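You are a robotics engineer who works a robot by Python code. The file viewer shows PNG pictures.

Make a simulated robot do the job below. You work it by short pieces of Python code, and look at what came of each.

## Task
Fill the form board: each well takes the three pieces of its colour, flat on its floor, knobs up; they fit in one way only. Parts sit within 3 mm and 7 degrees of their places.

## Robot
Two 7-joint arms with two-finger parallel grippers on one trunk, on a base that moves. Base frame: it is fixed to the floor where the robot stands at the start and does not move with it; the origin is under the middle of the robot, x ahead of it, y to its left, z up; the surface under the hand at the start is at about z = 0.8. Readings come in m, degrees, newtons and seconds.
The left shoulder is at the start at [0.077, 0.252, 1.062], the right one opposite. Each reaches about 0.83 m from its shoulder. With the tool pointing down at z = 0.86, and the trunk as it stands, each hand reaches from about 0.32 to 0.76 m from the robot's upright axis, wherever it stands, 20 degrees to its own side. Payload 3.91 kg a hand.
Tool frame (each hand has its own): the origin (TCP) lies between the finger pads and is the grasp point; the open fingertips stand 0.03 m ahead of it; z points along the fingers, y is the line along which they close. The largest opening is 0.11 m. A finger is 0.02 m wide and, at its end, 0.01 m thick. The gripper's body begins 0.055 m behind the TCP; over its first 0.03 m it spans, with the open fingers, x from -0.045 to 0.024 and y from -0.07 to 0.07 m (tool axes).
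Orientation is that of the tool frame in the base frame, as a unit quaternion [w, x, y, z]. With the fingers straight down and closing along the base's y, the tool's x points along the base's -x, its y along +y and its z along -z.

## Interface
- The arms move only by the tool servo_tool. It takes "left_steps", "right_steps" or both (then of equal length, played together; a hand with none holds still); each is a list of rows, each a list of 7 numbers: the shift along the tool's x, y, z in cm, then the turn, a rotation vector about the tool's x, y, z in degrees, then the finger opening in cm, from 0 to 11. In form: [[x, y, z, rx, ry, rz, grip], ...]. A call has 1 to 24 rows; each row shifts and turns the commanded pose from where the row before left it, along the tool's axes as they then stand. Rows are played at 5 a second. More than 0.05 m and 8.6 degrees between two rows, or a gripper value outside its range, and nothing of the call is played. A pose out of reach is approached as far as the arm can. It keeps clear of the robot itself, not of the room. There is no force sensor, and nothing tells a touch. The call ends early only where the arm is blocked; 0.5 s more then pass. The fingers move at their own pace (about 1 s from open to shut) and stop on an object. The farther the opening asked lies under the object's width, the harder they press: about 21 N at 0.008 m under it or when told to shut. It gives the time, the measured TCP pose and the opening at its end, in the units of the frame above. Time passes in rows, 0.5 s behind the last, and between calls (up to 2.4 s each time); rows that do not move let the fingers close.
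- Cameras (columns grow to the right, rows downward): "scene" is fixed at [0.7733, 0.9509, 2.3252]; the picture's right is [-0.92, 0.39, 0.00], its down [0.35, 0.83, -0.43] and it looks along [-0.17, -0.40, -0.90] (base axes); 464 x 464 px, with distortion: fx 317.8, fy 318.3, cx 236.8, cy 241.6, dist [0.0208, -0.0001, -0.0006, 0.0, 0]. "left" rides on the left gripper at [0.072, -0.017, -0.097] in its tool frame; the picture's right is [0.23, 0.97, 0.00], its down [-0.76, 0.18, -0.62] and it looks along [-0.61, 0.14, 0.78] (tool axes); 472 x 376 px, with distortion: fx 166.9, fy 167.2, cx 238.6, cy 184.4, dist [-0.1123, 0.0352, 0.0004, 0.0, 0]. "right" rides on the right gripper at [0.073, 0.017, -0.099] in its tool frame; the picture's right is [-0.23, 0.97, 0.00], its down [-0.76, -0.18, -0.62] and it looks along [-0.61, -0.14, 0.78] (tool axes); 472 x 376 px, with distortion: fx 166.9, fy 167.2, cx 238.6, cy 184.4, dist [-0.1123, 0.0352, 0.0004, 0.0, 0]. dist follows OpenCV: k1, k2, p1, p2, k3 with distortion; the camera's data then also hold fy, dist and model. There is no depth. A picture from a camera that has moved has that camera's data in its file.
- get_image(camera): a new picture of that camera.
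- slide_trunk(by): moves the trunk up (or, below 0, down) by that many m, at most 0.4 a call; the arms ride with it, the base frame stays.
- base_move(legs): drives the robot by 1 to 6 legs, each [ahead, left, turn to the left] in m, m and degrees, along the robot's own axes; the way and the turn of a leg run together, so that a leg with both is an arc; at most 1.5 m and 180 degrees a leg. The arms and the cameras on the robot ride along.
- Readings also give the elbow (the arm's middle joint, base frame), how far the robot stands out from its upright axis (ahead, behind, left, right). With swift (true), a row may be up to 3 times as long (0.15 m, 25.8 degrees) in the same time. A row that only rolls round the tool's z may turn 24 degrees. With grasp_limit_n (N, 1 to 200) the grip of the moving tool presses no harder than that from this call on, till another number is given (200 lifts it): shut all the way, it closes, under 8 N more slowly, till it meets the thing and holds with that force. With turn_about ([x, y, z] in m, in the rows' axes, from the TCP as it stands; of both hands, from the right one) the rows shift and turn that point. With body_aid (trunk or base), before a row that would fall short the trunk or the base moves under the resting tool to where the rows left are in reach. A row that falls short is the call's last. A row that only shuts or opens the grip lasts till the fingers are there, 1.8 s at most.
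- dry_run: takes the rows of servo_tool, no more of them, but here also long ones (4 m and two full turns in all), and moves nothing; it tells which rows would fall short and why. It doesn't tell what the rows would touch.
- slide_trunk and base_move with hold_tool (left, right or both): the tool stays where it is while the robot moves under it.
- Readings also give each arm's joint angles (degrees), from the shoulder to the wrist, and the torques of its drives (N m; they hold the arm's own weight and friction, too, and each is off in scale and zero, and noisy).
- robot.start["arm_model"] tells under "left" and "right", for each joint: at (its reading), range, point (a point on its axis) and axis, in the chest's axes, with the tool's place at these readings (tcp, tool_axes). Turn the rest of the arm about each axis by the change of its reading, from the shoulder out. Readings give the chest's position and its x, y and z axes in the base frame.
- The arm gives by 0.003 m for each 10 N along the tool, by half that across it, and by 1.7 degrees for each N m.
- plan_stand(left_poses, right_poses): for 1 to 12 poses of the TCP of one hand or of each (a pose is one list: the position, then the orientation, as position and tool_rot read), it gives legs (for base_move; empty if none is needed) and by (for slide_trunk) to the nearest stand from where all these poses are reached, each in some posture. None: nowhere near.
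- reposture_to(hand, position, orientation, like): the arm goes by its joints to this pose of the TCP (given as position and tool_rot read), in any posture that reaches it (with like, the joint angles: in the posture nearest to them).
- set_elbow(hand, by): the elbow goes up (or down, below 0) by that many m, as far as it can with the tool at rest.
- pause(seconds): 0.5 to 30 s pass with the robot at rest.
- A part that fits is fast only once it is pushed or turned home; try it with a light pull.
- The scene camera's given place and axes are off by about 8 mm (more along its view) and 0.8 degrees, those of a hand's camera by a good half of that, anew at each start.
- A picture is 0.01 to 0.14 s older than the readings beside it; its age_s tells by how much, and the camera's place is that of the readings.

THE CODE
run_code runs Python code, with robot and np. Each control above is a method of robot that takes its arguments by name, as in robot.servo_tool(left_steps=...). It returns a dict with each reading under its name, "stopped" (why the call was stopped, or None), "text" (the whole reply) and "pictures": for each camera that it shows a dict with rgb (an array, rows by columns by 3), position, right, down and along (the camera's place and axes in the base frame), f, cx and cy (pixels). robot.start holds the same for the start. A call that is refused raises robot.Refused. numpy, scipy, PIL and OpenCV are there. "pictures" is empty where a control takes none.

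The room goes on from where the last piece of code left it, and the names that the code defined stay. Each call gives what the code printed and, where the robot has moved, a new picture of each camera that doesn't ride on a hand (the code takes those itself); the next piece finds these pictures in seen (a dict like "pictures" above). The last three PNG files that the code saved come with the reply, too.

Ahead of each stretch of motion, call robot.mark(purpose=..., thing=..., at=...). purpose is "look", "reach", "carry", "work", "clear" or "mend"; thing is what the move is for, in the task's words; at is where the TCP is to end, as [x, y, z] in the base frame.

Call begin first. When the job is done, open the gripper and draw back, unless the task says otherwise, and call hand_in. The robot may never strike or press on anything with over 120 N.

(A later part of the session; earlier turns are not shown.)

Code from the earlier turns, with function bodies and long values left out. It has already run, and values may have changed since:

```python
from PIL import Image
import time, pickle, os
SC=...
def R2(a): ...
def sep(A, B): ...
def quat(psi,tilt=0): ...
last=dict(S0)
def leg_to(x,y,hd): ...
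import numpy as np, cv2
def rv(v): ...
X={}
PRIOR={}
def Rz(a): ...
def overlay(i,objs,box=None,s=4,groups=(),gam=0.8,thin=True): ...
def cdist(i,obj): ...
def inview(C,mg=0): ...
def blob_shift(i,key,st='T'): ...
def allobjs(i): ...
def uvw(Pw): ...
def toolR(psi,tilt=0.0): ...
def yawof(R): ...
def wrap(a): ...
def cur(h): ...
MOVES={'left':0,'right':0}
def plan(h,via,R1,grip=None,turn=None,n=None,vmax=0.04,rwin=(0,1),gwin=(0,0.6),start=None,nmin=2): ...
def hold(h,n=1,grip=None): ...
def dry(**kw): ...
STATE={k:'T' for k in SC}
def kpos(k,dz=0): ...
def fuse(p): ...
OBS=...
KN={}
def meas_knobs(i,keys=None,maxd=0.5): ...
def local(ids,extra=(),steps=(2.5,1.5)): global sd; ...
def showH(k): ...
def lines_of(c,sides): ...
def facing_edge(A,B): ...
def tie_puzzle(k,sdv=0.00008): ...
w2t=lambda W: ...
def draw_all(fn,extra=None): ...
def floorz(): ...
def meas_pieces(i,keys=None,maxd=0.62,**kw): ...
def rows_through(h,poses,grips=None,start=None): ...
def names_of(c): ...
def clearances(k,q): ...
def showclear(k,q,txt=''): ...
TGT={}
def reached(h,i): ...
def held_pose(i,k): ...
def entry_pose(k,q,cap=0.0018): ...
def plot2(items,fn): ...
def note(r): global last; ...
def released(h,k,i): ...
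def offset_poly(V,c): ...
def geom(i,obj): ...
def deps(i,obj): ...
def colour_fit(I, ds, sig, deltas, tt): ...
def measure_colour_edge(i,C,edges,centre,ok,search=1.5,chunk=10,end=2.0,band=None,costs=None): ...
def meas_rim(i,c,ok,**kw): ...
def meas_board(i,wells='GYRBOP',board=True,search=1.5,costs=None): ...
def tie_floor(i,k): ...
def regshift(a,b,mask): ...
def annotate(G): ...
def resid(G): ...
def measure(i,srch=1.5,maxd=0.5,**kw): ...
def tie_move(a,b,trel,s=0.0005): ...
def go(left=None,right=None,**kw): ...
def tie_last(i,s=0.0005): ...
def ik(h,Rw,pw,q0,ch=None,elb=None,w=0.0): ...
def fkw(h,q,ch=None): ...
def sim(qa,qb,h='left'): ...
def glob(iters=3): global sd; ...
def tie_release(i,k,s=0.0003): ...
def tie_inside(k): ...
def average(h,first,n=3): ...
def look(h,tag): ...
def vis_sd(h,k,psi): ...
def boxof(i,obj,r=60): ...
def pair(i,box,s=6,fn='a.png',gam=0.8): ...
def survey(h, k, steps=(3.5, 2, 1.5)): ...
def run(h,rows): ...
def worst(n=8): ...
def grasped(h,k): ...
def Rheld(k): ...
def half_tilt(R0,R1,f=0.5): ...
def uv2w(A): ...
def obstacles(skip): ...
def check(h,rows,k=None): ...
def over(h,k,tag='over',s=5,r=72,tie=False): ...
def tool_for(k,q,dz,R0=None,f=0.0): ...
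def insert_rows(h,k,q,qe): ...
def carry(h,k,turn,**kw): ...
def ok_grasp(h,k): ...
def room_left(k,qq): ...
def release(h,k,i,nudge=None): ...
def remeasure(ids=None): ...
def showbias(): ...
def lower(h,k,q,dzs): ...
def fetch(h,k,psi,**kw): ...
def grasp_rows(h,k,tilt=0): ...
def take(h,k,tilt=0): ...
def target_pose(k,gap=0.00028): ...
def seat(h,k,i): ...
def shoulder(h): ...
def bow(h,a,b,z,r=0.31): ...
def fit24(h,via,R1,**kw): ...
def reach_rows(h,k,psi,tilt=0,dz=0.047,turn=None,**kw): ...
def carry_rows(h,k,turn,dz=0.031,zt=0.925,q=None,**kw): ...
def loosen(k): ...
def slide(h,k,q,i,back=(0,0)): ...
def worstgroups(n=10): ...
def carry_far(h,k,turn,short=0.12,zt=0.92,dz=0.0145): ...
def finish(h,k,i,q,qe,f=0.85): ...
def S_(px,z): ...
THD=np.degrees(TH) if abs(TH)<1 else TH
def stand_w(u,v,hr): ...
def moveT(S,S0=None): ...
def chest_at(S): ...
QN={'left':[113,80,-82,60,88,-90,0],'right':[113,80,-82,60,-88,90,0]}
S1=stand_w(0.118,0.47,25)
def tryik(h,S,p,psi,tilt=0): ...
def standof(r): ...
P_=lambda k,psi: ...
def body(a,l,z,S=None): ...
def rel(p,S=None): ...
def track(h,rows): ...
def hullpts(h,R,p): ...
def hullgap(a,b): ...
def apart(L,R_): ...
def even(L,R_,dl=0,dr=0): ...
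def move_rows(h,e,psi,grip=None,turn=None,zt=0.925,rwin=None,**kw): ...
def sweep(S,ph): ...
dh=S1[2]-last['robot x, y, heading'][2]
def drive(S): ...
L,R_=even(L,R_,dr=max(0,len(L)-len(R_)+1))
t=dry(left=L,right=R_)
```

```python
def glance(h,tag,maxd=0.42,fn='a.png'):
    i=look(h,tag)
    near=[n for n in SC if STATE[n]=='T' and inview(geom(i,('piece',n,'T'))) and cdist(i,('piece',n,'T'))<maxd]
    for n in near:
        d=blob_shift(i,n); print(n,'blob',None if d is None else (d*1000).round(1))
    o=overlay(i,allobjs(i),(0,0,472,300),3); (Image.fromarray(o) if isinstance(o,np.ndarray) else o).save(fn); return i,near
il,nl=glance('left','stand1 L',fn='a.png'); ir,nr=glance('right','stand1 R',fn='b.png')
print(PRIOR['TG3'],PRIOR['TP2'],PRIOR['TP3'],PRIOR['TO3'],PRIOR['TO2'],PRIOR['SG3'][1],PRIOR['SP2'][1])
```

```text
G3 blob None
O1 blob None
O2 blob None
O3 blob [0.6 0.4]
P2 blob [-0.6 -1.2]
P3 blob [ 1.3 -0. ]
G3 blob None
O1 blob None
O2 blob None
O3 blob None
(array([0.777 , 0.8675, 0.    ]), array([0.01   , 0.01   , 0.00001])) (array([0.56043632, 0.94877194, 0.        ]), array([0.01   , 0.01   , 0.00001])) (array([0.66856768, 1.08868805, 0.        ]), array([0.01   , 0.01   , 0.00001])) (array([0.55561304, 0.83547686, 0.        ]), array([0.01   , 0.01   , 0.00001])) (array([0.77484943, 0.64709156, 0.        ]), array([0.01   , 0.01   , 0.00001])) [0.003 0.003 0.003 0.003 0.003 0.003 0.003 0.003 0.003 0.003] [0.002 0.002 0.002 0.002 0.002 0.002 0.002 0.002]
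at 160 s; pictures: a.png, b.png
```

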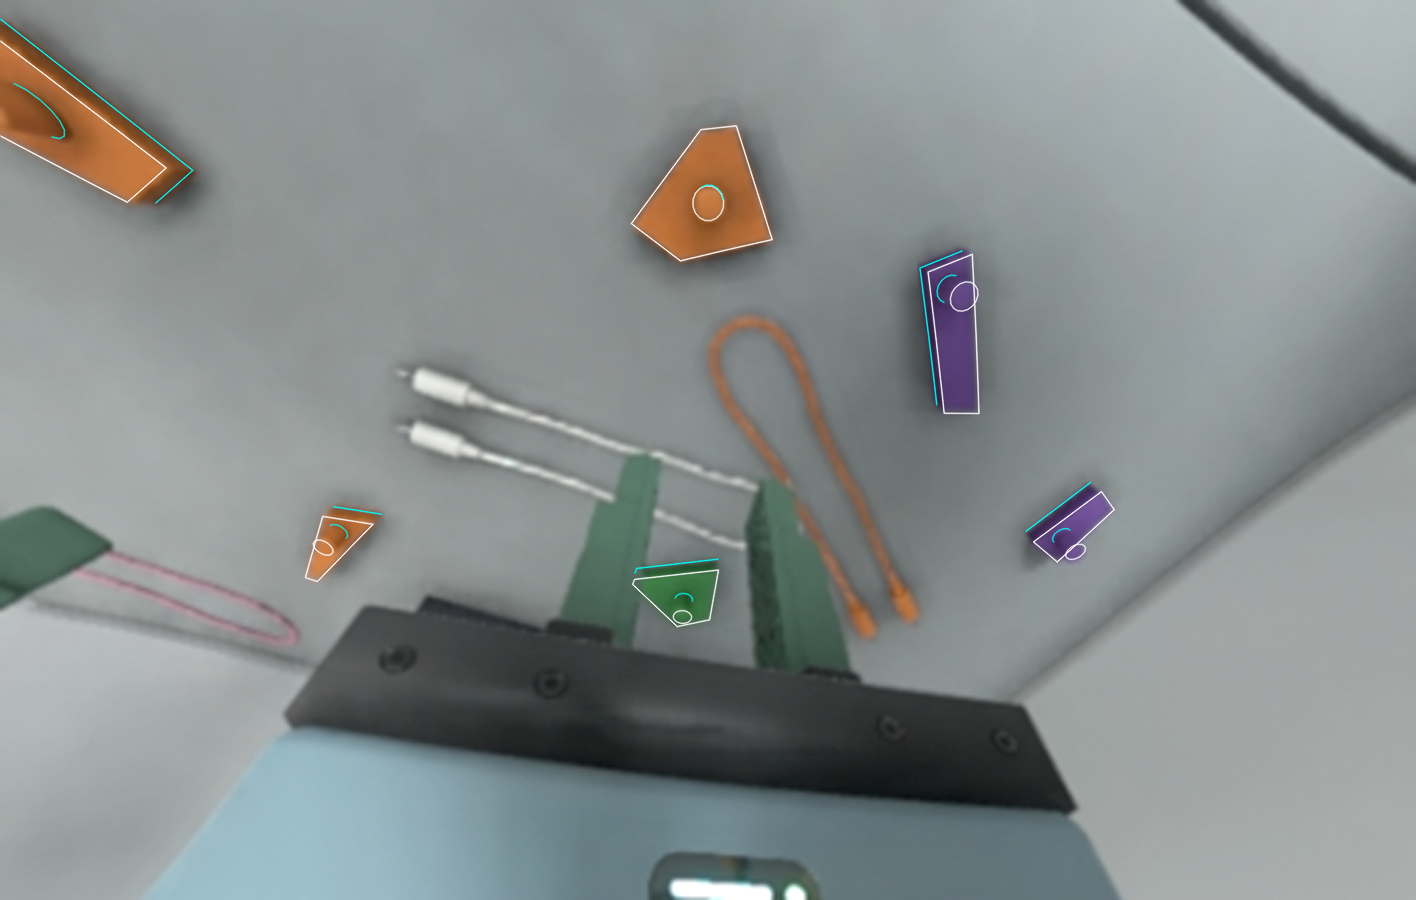

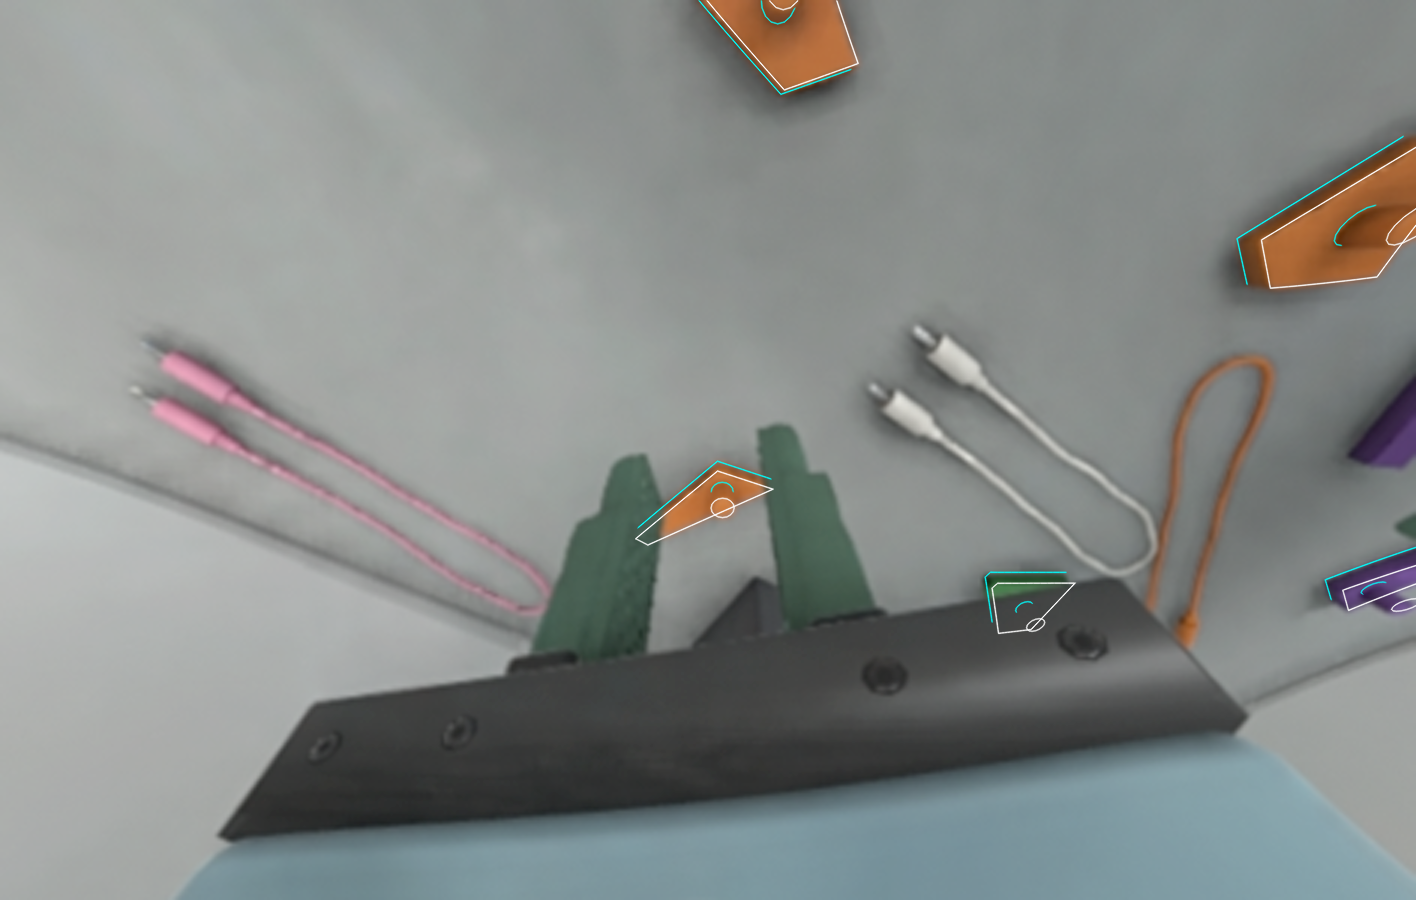

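```python
for n in('P2','P3','G3'): PRIOR['S'+n]=(PRIOR['S'+n][0],np.full(len(X['S'+n]),0.004))
local([il,ir],['T'+n for n in nl]+['S'+n for n in('P2','P3','G3')],steps=(3,2,1.5)); KN[il]=meas_knobs(il,maxd=0.3); KN[ir]=meas_knobs(ir,maxd=0.3); glob(); measure(il); measure(ir); glob()
for n in nl: print(n,X['T'+n].round(4),'turn %.1f'%wrap(np.degrees(X['N'+n][2])))
L=reach_rows('left','G3',0); R_=reach_rows('right','O2',35); print(len(L),len(R_)); L,R_=even(L,R_,dr=max(0,len(L)-len(R_)))
print(check('left',L),check('right',R_)); assert apart(L,R_)>0.03; t=dry(left=L,right=R_); assert 'every row' in t,t
go(left=L,right=R_)
il=survey('left','G3'); os.replace('a.png','l.png'); ir=survey('right','O2')
```

```text
pic 71 stand1 L n 87 rms 0.76 dev [-0.24 -0.1   1.67] [-0.02  0.05  0.05] sd [0.12 0.13 0.16]
pic 72 stand1 R n 56 rms 0.76 dev [-0.42  0.26  0.44] [-0.07 -0.02  0.  ] sd [0.12 0.14 0.24]
rms 0.73 gap [0.85 0.47] wz [17.31  1.  ] bz [17.91 10.71] zt 800.4 hp 10.87 heL [10.59  1.08 -8.07] [-0.12 -0.15 -0.17]
rms 0.73 gap [0.85 0.47] wz [17.31  1.  ] bz [17.91 10.71] zt 800.4 hp 10.88 heL [10.59  1.08 -8.07] [-0.12 -0.15 -0.17]
G3 [ 0.7769  0.8693 -0.    ] turn 43.9
O1 [ 0.5889  0.5897 -0.    ] turn -175.7
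O2 [0.7711 0.646  0.    ] turn 179.6
O3 [ 0.5556  0.8363 -0.    ] turn 24.0
P2 [0.5609 0.9479 0.    ] turn -129.2
P3 [0.6691 1.0897 0.    ] turn -159.8
6 4
rows 6 least height over things (np.float64(0.034248241986857275), 'G3 knob', 5)
rows 6 least height over things (np.float64(0.034248241986857275), 'O2 knob', 5)
0.034248241986857275 0.034248241986857275
hands apart [0.08 0.08 0.08 0.08 0.07 0.06 0.06] farthest u 0.745
left rows 6 t 161.6 pos [0.7761, 0.8679, 0.892] yaw 0.1 w 0.0298 q [120.7, 25.2, -81.3, 53.0, 84.2, -95.4, 12.0] elbow [0.4712, 0.8995, 1.0535] chest [0.2498, 0.4612, 1.0703]
right rows 6 t 161.6 pos [0.7721, 0.6451, 0.8905] yaw 34.8 w 0.0298 q [126.9, -5.3, -95.2, 48.3, -82.7, 88.7, -146.1] elbow [0.6323, 0.3696, 1.0812] chest [0.2498, 0.4612, 1.0703]
["left joints allow a turn about the tool's z of: [180.0, -160.0]", "right joints allow a turn about the tool's z of: [320.0, -20.0]"]
blob shift [1.5 0.4]
pic 73 hover G3 n 83 rms 0.72 dev [-0.31 -0.42 -0.2 ] [-0.06  0.01  0.05] sd [0.14 0.2  0.09]
rms 0.73 gap [0.85 0.48] wz [17.31  1.  ] bz [17.91 10.72] zt 800.4 hp 10.87 heL [10.59  1.08 -8.07] [-0.12 -0.15 -0.17]
rms 0.88 gap [0.86 0.48] wz [17.34  1.  ] bz [17.94 10.73] zt 800.3 hp 10.92 heL [10.59  1.08 -8.06] [-0.12 -0.15 -0.17]
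miss [-1.38 -0.69  0.48] [-0.26  0.    0.11]
G3 edges [ 0  6  3  6 14] rms px 0.25 knob [array([0. , 0.1])] T [ 0.7749  0.8686 -0.    ] turn 43.0
pic 74 hover O2 n 19 rms 0.73 dev [-0.33  0.2   0.46] [ 0.01 -0.   -0.  ] sd [0.2  0.12 0.48]
rms 0.73 gap [0.85 0.48] wz [17.31  1.  ] bz [17.91 10.72] zt 800.4 hp 10.87 heL [10.6   1.09 -8.07] [-0.12 -0.15 -0.17]
rms 0.88 gap [0.86 0.48] wz [17.34  1.  ] bz [17.94 10.74] zt 800.3 hp 10.92 heL [10.6   1.08 -8.05] [-0.12 -0.15 -0.16]
miss [ 0.28 -1.09  0.03] [ 0.17  0.11 -0.08]
O2 edges [4 6 0 6] rms px 0.13 knob [array([0.13, 0.38])] T [0.7716 0.6466 0.    ] turn 179.6
at 162 s; pictures: scene, l.png, a.png
```

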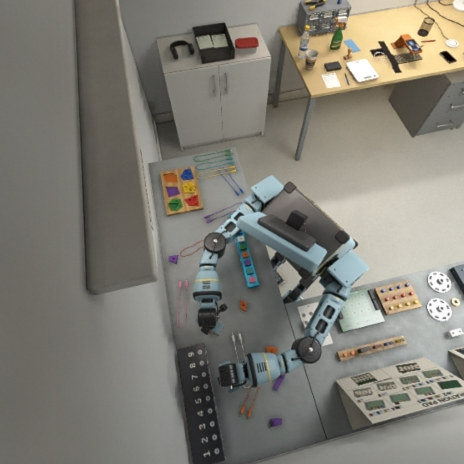

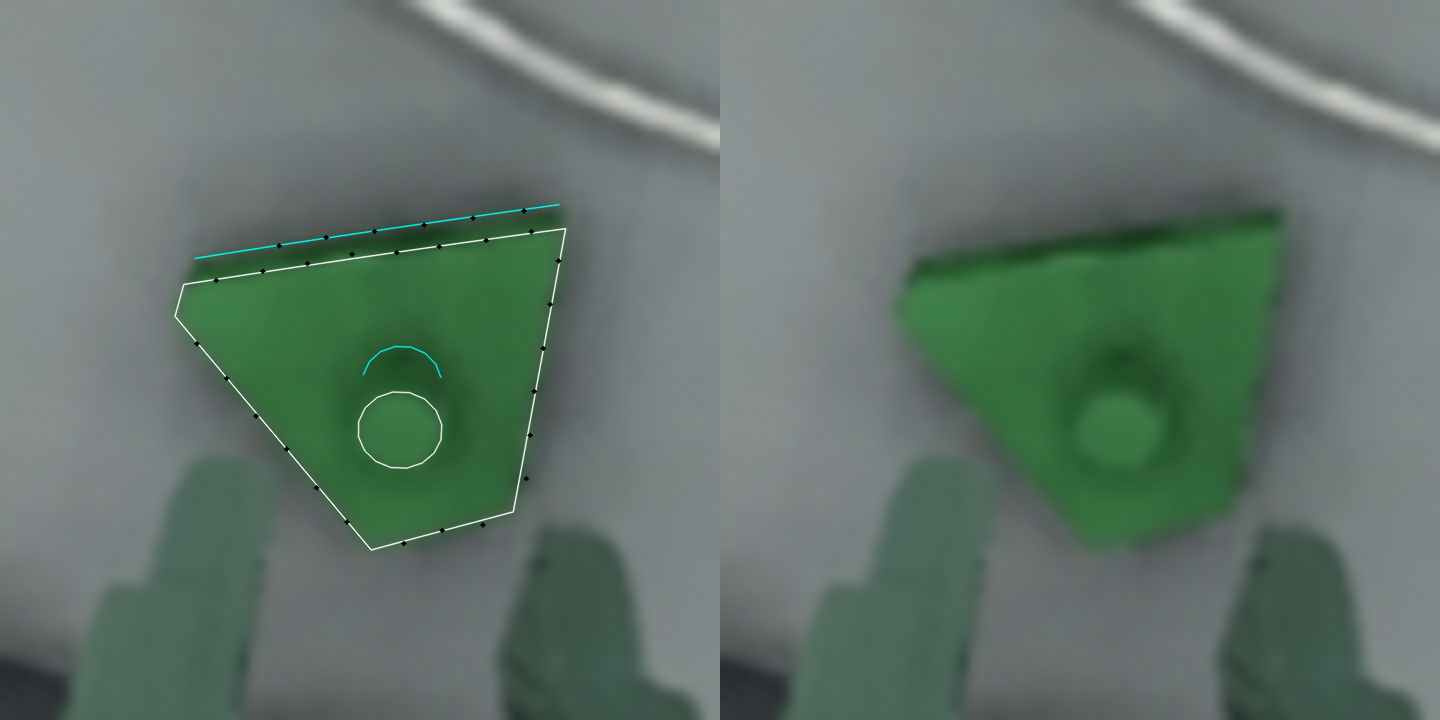

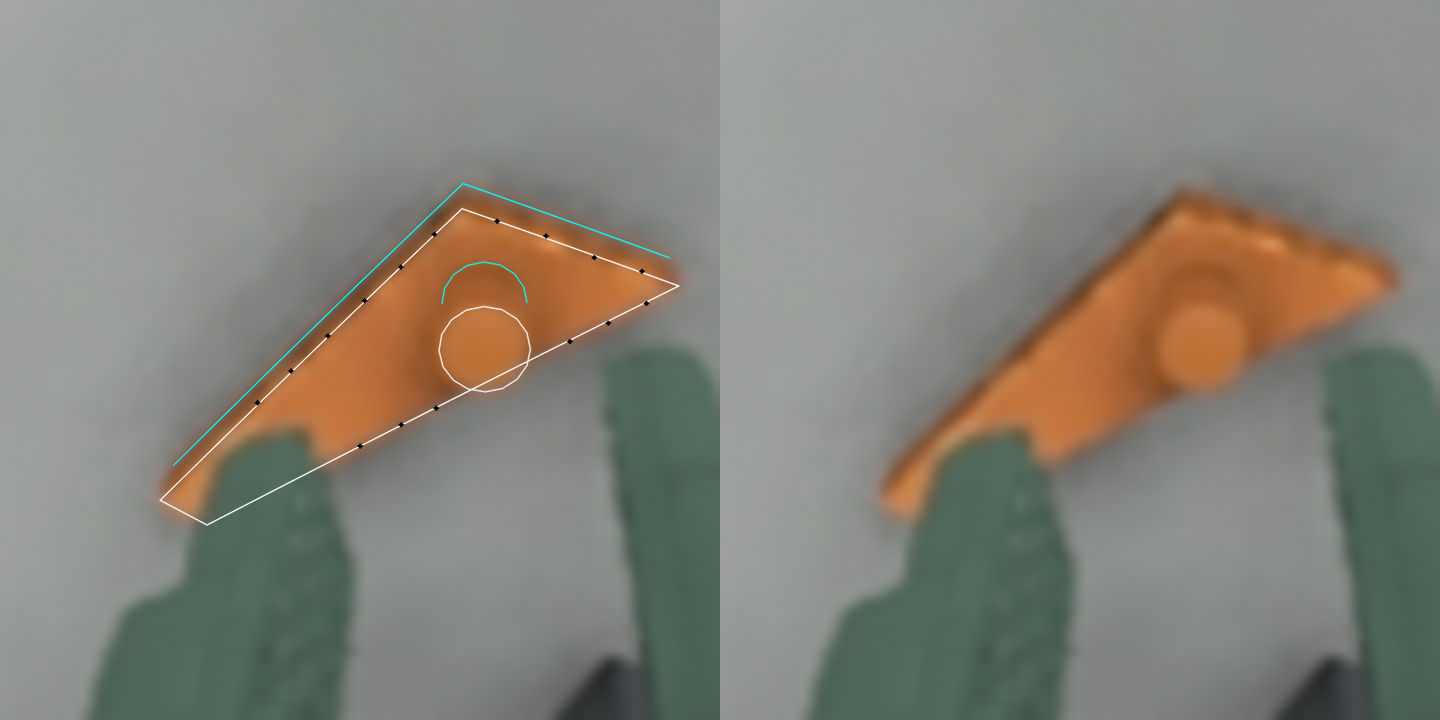

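```python
loosen('G3'); loosen('O2'); glob()
def take2(kl,kr):
    go(left=grasp_rows('left',kl),right=grasp_rows('right',kr))
    il=grasped('left',kl); os.replace('a.png','l.png'); ir=grasped('right',kr); os.replace('a.png','r.png'); ok_grasp('left',kl); ok_grasp('right',kr); return il,ir
il,ir=take2('G3','O2')
```

```text
rms 0.73 gap [0.85 0.48] wz [17.31  1.  ] bz [17.91 10.72] zt 800.4 hp 10.87 heL [10.6   1.09 -8.07] [-0.12 -0.15 -0.17]
left correction [ -0.8  -0.1 -47.7]
right correction [  0.1   1.6 -47.1]
left rows 6 t 163.4 pos [0.7757, 0.8684, 0.8444] yaw 0.1 w 0.0107 q [116.2, 25.1, -81.4, 52.9, 82.1, -91.3, 11.9] elbow [0.4703, 0.9025, 1.0279] chest [0.2499, 0.4613, 1.0702]
right rows 6 t 163.4 pos [0.7707, 0.6479, 0.8435] yaw 35.0 w 0.0107 q [122.7, -6.1, -97.2, 47.3, -84.9, 85.0, -146.3] elbow [0.6309, 0.3716, 1.0602] chest [0.2499, 0.4613, 1.0702]
["left joints allow a turn about the tool's z of: [180.0, -160.0]", "right joints allow a turn about the tool's z of: [320.0, -20.0]"]
pic 75 grasp G3 n 27 rms 0.67 dev [-0.37 -0.16  0.21] [-0.    0.01  0.  ] sd [0.39 0.51 0.35]
rms 0.73 gap [0.85 0.48] wz [17.32  1.  ] bz [17.92 10.73] zt 800.3 hp 10.87 heL [10.6   1.09 -8.07] [-0.12 -0.15 -0.16]
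miss [0.93 0.16 0.12] [-0.18 -0.02 -0.01]
HG3 [ 1.09 -0.14 43.73] [-0.13 -0.21 -0.14] sd [0.43 0.34 0.44] [0.29 0.16 0.16]
turned in the grip by -0.02 width 0.0107
pic 76 grasp O2 n 16 rms 0.75 dev [ 0.28 -0.48  0.05] [-0.    0.01  0.  ] sd [0.43 0.48 0.41]
rms 0.73 gap [0.85 0.48] wz [17.32  1.  ] bz [17.92 10.72] zt 800.3 hp 10.87 heL [10.6   1.09 -8.08] [-0.12 -0.15 -0.17]
miss [ 0.    0.4  -0.66] [-0.1  -0.01  0.05]
HO2 [ 0.25  0.62 42.88] [-35.44  -0.05  -0.17] sd [0.3  0.27 0.46] [0.17 0.15 0.17]
turned in the grip by -0.47 width 0.0107
at 163 s; pictures: scene, l.png, r.png
```

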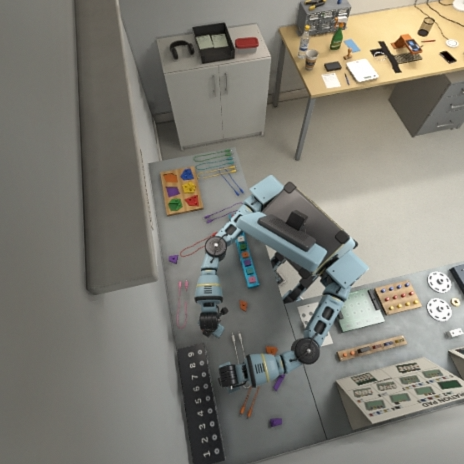

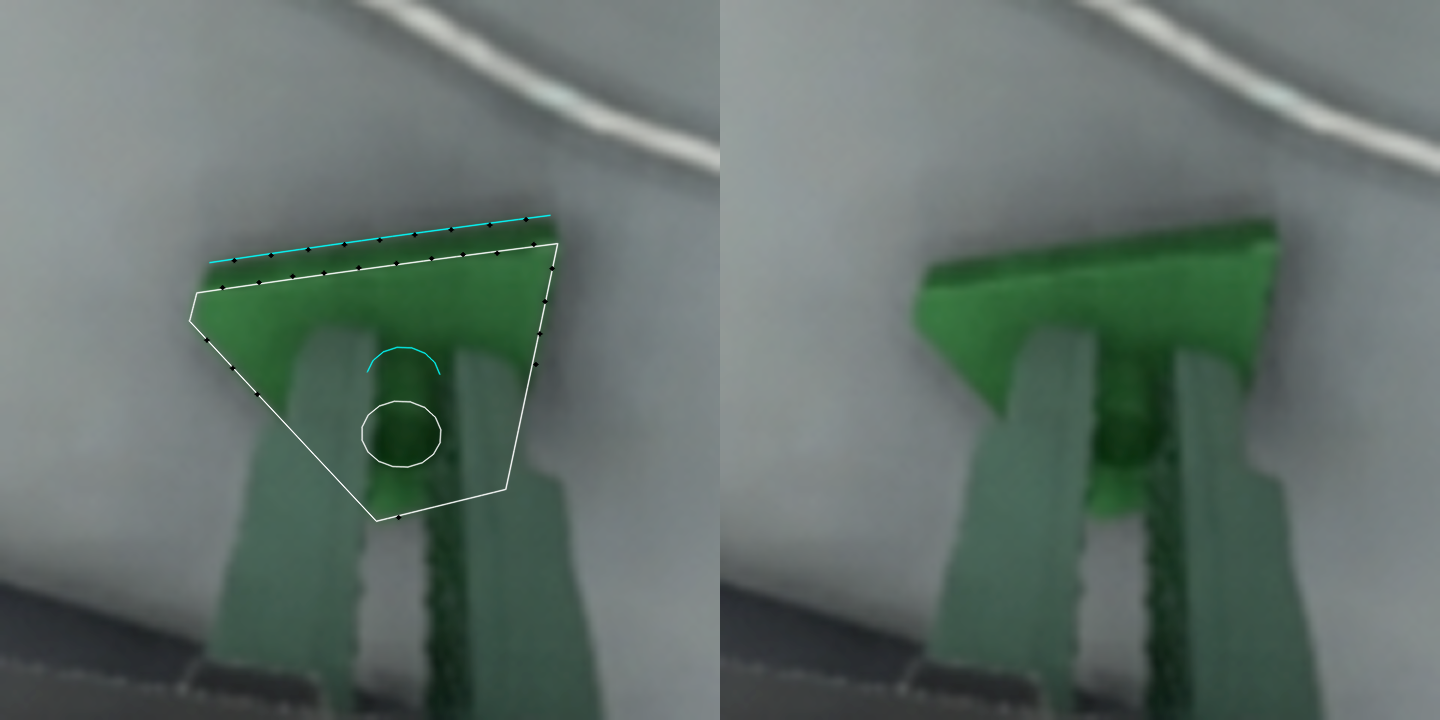

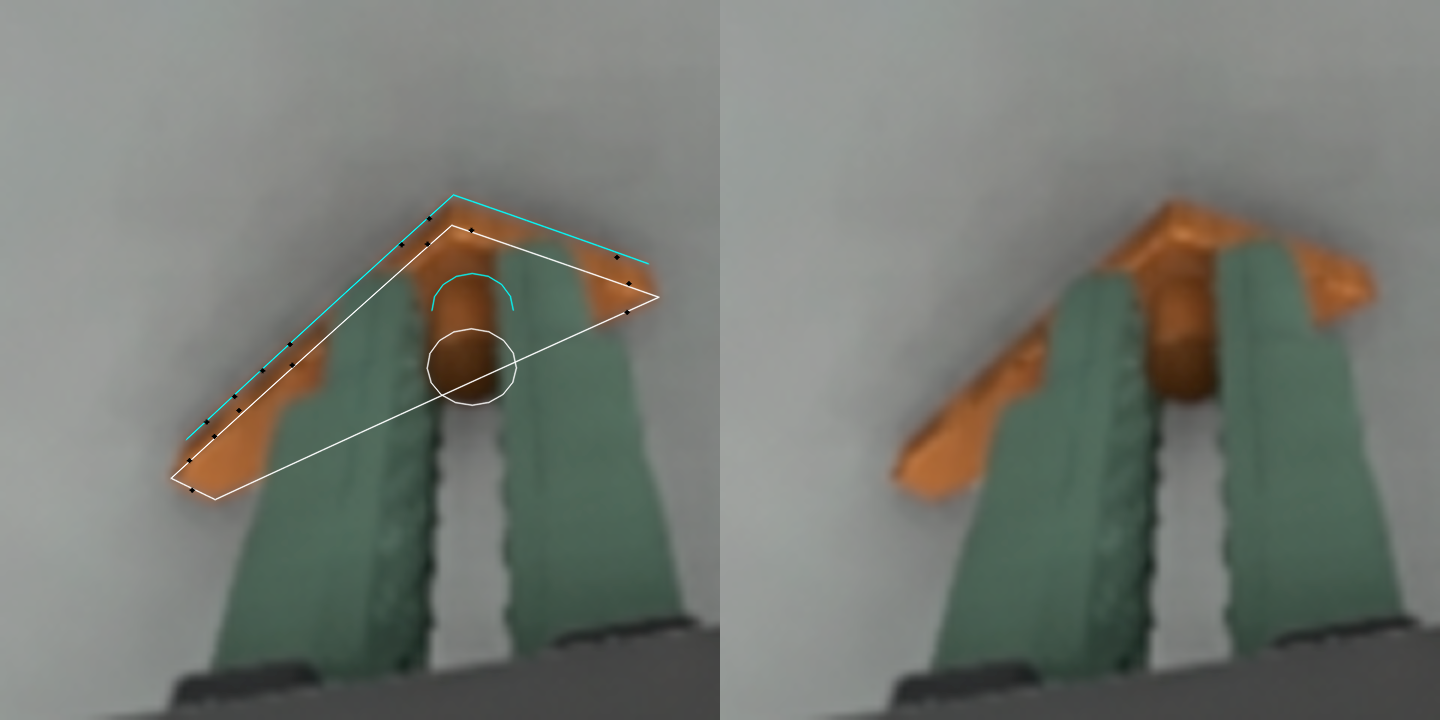

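```python
B1_=stand_w(0.125,0.09,-6); dh=B1_[2]-last['robot x, y, heading'][2]
for k in('G3','O2'): print(k,rel(np.r_[X['N'+k][:2],0],B1_).round(3))
def lift_rows(h,e,turn,rwin=(0.15,1),**kw):
    R0,p0=cur(h); R1=Rz(np.radians(turn))@R0; TGT[h]=(R1,e)
    return fit24(h,[p0+[0,0,0.04],np.r_[p0[:2]+(e[:2]-p0[:2])*0.25,e[2]-0.012],e],R1,turn=turn,rwin=rwin,**kw)
L=lift_rows('left',body(0.565,0.09,0.93),66); R_=lift_rows('right',body(0.54,-0.22,0.93),-75); print(len(L),len(R_))
L,R_=even(L,R_); check('left',L,'G3'); check('right',R_,'O2'); apart(L,R_); print(dry(left=L,right=R_))
sweep(B1_,{'left':track('left',L)[-1],'right':track('right',R_)[-1]})
```

```text
G3 [0.607 0.019 0.   ]
O2 [ 0.628 -0.166  0.   ]
10 11
rows 11 least height over things (9, '')
rows 11 least height over things (9, '')
hands apart [0.06 0.06 0.06 0.06 0.08 0.09 0.09 0.09 0.09 0.09 0.09 0.09] farthest u 0.782
every row is in reach
base u,v | left knee | right knee | hands u
[[ 0.118  0.472  0.227  0.689  0.354  0.417  0.677  0.782]
 [ 0.13   0.426  0.253  0.634  0.361  0.354  0.712  0.797]
 [ 0.139  0.378  0.276  0.578  0.365  0.291  0.74   0.806]
 [ 0.145  0.33   0.295  0.52   0.365  0.228  0.763  0.809]
 [ 0.148  0.282  0.31   0.461  0.36   0.165  0.78   0.805]
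 [ 0.147  0.233  0.321  0.401  0.351  0.103  0.79   0.795]
 [ 0.143  0.185  0.328  0.341  0.337  0.041  0.794  0.779]
 [ 0.135  0.137  0.331  0.28   0.32  -0.02   0.793  0.757]
 [ 0.125  0.09   0.33   0.219  0.298 -0.079  0.784  0.729]]
at 163 s; pictures: scene
```

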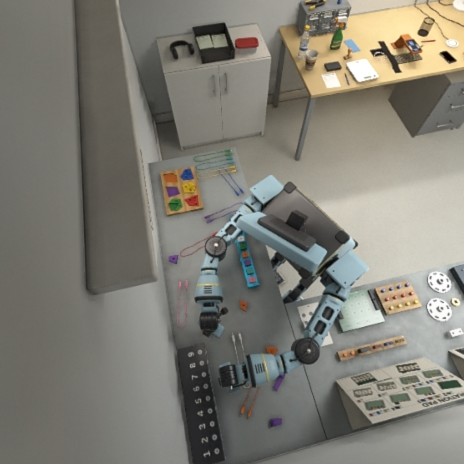

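```python
L=lift_rows('left',body(0.545,0.085,0.93),66); R_=lift_rows('right',body(0.505,-0.225,0.93),-75)
L,R_=even(L,R_); assert apart(L,R_)>0.04; t=dry(left=L,right=R_); assert 'every row' in t,t
robot.mark(purpose='carry',thing='green piece and orange piece',at=tool_for('G3',X['NG3'],0)[1].round(3).tolist())
go(left=L,right=R_); r=drive(B1_)
il=look('left','way G3'); ir=look('right','way O2'); local([il,ir],steps=(3.5,2.5,1.5)); glob(); showH('G3'); showH('O2')
o=np.vstack([np.array(overlay(i,allobjs(i),(0,0,472,230),3,OBS[i])) for i in(il,ir)]); Image.fromarray(o).save('a.png')
```

```text
hands apart [0.06 0.06 0.06 0.06 0.08 0.09 0.09 0.09 0.09 0.1  0.1  0.09] farthest u 0.752
left rows 11 t 166.1 pos [0.6954, 0.6773, 0.929] yaw 65.8 w 0.0106 q [121.9, 22.4, -78.2, 88.7, 88.8, -101.4, 116.3] elbow [0.4834, 0.8876, 1.0629] chest [0.2506, 0.4628, 1.066]
right rows 11 t 166.1 pos [0.7387, 0.3679, 0.9296] yaw -39.8 w 0.0107 q [137.7, 45.8, -98.8, 105.8, -79.2, 89.0, -65.6] elbow [0.6284, 0.0787, 1.1159] chest [0.2506, 0.4628, 1.066]
["left joints allow a turn about the tool's z of: [280.0, -50.0]", "right joints allow a turn about the tool's z of: [240.0, -100.0]"]
base [0.1341, 0.0648, -15.2] uv [0.122 0.086] rel heading -5.9 stopped None t 170.3 asked [  0.138   0.069 -15.3  ]
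left [0.689, 0.0093, 0.9302] 0.0106 [121.8, 22.4, -78.3, 88.7, 88.8, -101.4, 116.3]
right [0.5682, -0.2795, 0.9293] 0.0107 [137.7, 45.8, -98.8, 105.7, -79.2, 89.0, -65.7]
pic 77 way G3 n 66 rms 0.68 dev [ 0.55 -0.62  0.04] [-0.01 -0.01 -0.04] sd [0.13 0.1  0.11]
pic 78 way O2 n 84 rms 0.68 dev [-0.32 -0.59 -1.16] [-0.09 -0.08  0.11] sd [0.08 0.12 0.1 ]
rms 0.73 gap [0.84 0.48] wz [17.33  1.  ] bz [17.93 10.73] zt 800.4 hp 10.87 heL [10.61  1.08 -8.11] [-0.12 -0.15 -0.17]
HG3 [ 1.04  0.03 43.76] [-0.15 -0.22 -0.21] sd [0.42 0.33 0.41] [0.27 0.15 0.15]
HO2 [ 0.03  0.36 43.12] [-35.43  -0.1   -0.24] sd [0.27 0.25 0.39] [0.14 0.15 0.16]
at 170 s; pictures: scene, a.png
```

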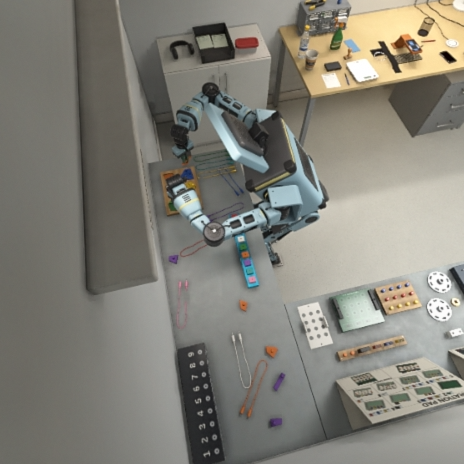

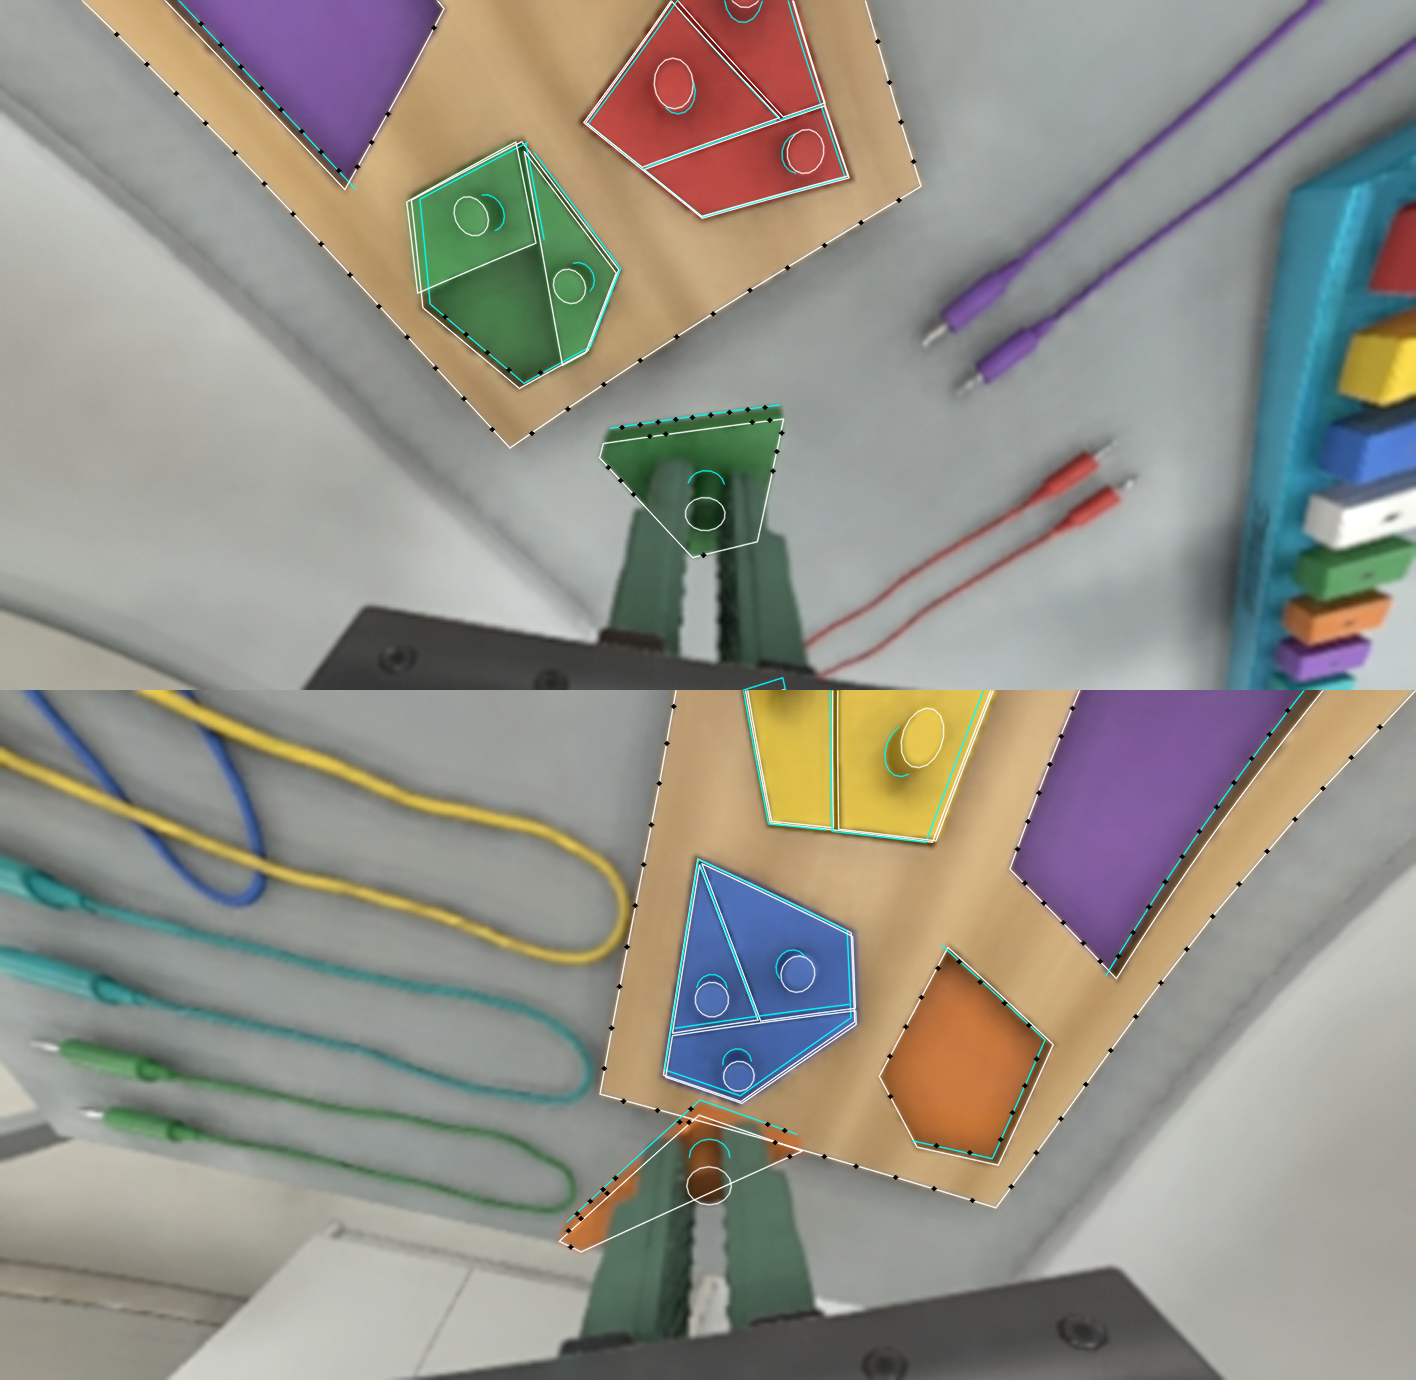

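```python
k='G3'; R1,e=tool_for(k,target_pose(k),0.016); tl=wrap(yawof(R1)-yawof(cur('left')[0])); print(tl)
L=carry_rows('left',k,tl,dz=0.016,zt=0.91,nmin=7); R0,p0=cur('right')
R_=plan('right',[p0+[0.02,-0.005,0]],Rz(np.radians(-35))@R0,turn=-35,n=len(L)); L,R_=even(L,R_); assert apart(L,R_)>0.03; t=dry(left=L,right=R_); assert 'every row' in t,t
go(left=L,right=R_); i,q,qe=over('left',k)
```

```text
8.203952953944281
to [ 0.7285 -0.0726  0.8709] yaw 43.3 uv [0.731 0.046 0.871]
rows 7 least height over things (np.float64(0.005545362067895798), 'G1', 6)
hands apart [0.1  0.09 0.08 0.06 0.05 0.04 0.04 0.04] farthest u 0.820
left rows 7 t 172.1 pos [0.7287, -0.0725, 0.871] yaw 43.1 w 0.0106 q [119.3, 6.1, -82.5, 62.7, 83.6, -94.9, 114.4] elbow [0.6032, 0.209, 1.0395] chest [0.197, 0.05, 1.0665]
right rows 7 t 172.1 pos [0.5894, -0.2836, 0.9291] yaw -105.1 w 0.0107 q [139.1, 43.4, -101.0, 100.6, -78.1, 88.0, -34.1] elbow [0.3388, -0.4627, 1.1235] chest [0.197, 0.05, 1.0665]
["left joints allow a turn about the tool's z of: [280.0, -60.0]", "right joints allow a turn about the tool's z of: [210.0, -140.0]"]
pic 79 over G3 n 60 rms 0.70 dev [ 0.08 -0.08 -0.35] [-0.04 -0.05 -0.03] sd [0.08 0.05 0.07]
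rms 0.73 gap [0.83 0.48] wz [17.31  1.  ] bz [17.94 10.76] zt 800.4 hp 10.87 heL [10.61  1.09 -8.11] [-0.12 -0.15 -0.16]
miss [0.63 0.07 0.4 ] [ 0.06 -0.01 -0.21]
now G3 walls [0.74 0.63 0.75] pieces {'G1': 1.17, 'G2': 1.41}
entry G3 walls [1.04 1.21 1.  ] pieces {'G1': 0.92, 'G2': 0.91}
target G3 walls [1.06 1.26 1.02] pieces {'G1': 0.89, 'G2': 0.88}
dz 16.40 off entry [0.64 0.1 ] -0.21 tilt [0.14 0.08] [19.01, -0.62, 7.82, 0.65, -0.11, -0.05, 0.03]
at 172 s; pictures: scene, a.png
```

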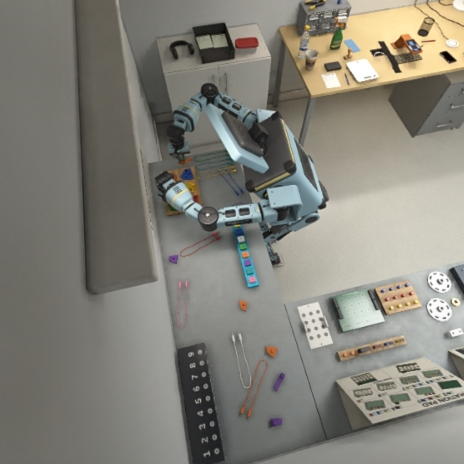

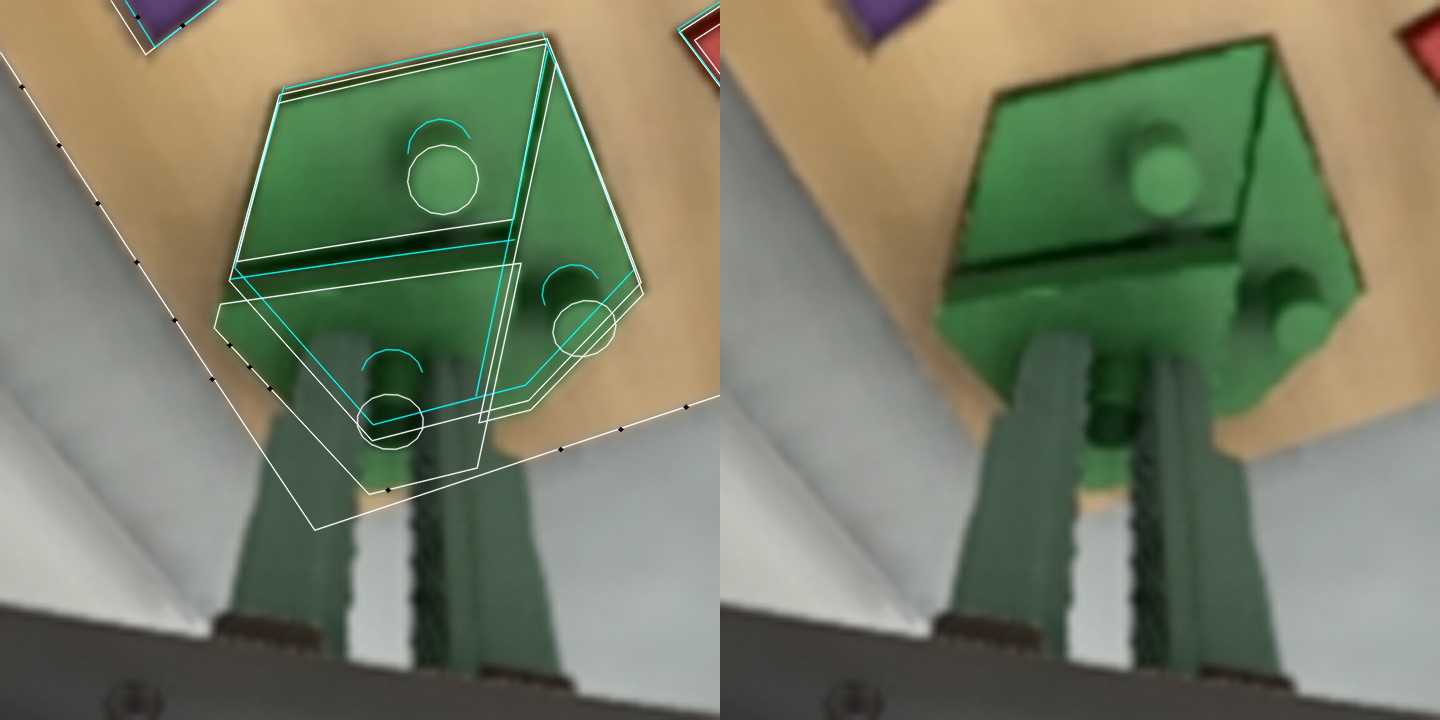

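```python
def toward(i,k,q,f,fr=0.0):
    qq,dz=held_pose(i,k); d=q-qq; d[2]=np.radians(wrap(np.degrees(d[2]))); return qq+d*[f,f,fr]
lower('left','G3',toward(i,'G3',q,0.5),[14,12.2,10,7.8])
i,q,qe=over('left','G3','low',6,60)
```

```text
correction [-0.34 -0.05] yaw -0.00
left rows 4 t 173.1 pos [0.7296, -0.0721, 0.8616] yaw 43.1 w 0.0106 q [118.4, 6.2, -82.7, 62.9, 83.0, -94.3, 114.5] elbow [0.6018, 0.2103, 1.0332] chest [0.1971, 0.05, 1.0665]
["left joints allow a turn about the tool's z of: [280.0, -60.0]"]
pic 80 low G3 n 58 rms 0.75 dev [-0.45 -0.8  -0.27] [-0.02 -0.03 -0.01] sd [0.07 0.05 0.07]
rms 0.73 gap [0.82 0.49] wz [17.29  1.  ] bz [17.95 10.79] zt 800.4 hp 10.86 heL [10.62  1.09 -8.12] [-0.12 -0.15 -0.17]
miss [-0.29 -0.21 -0.99] [ 0.05  0.08 -0.  ]
now G3 walls [0.96 1.36 1.18] pieces {'G1': 0.63, 'G2': 1.04}
entry G3 walls [1.03 1.21 0.98] pieces {'G1': 0.91, 'G2': 0.92}
target G3 walls [1.06 1.26 1.  ] pieces {'G1': 0.88, 'G2': 0.89}
dz 6.79 off entry [-0.06 -0.15] -0.22 tilt [0.05 0.13] [19.56, -0.57, 7.67, 0.67, -0.09, -0.04, 0.05]
at 173 s; pictures: scene, a.png
```

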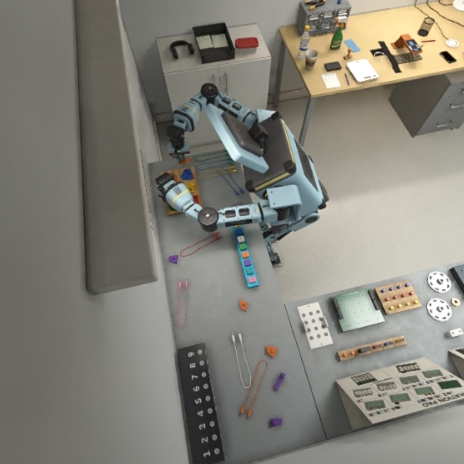

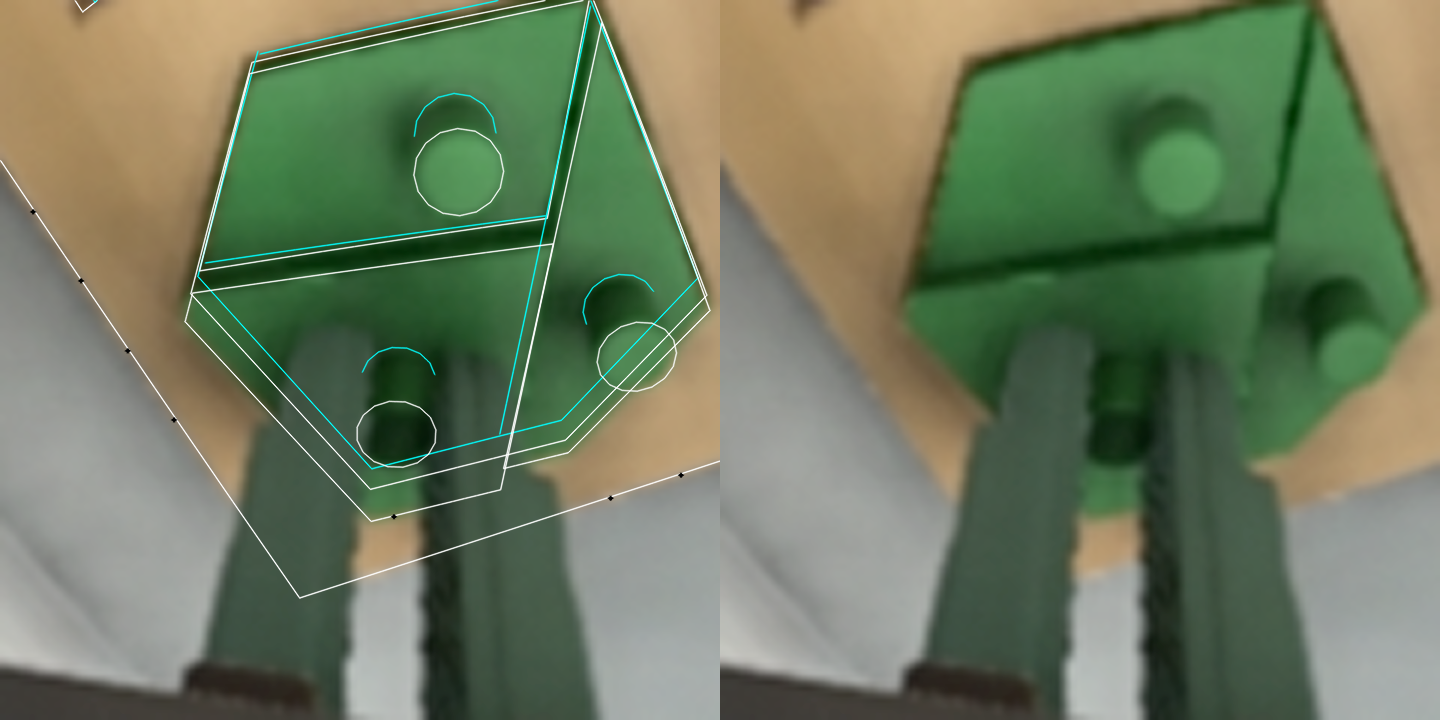

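```python
lower('left','G3',toward(i,'G3',q,0.5),[4.8,2.4,0.4])
i,q,qe=over('left','G3','in',6,60)
```

```text
correction [0.01 0.08] yaw -0.00
left rows 3 t 174.0 pos [0.728, -0.0734, 0.8558] yaw 43.1 w 0.0106 q [117.8, 6.2, -82.9, 63.0, 82.6, -93.8, 114.5] elbow [0.6038, 0.2086, 1.027] chest [0.1971, 0.05, 1.0665]
["left joints allow a turn about the tool's z of: [280.0, -60.0]"]
pic 81 in G3 n 57 rms 0.59 dev [ 0.17  0.08 -0.72] [-0.05 -0.06 -0.03] sd [0.07 0.04 0.07]
rms 0.73 gap [0.82 0.49] wz [17.28  1.  ] bz [17.96 10.81] zt 800.4 hp 10.86 heL [10.61  1.1  -8.12] [-0.11 -0.15 -0.16]
miss [-0.32 -0.22  0.03] [ 0.02 -0.04 -0.01]
now G3 walls [1.01 1.63 1.38] pieces {'G1': 0.39, 'G2': 0.93}
entry G3 walls [1.03 1.21 0.98] pieces {'G1': 0.91, 'G2': 0.91}
target G3 walls [1.06 1.26 1.  ] pieces {'G1': 0.88, 'G2': 0.88}
dz 0.43 off entry [-0.34 -0.29] -0.24 tilt [0.09 0.15] [19.5, 0.04, 7.64, 0.68, -0.14, -0.02, 0.04]
at 174 s; pictures: scene, a.png
```

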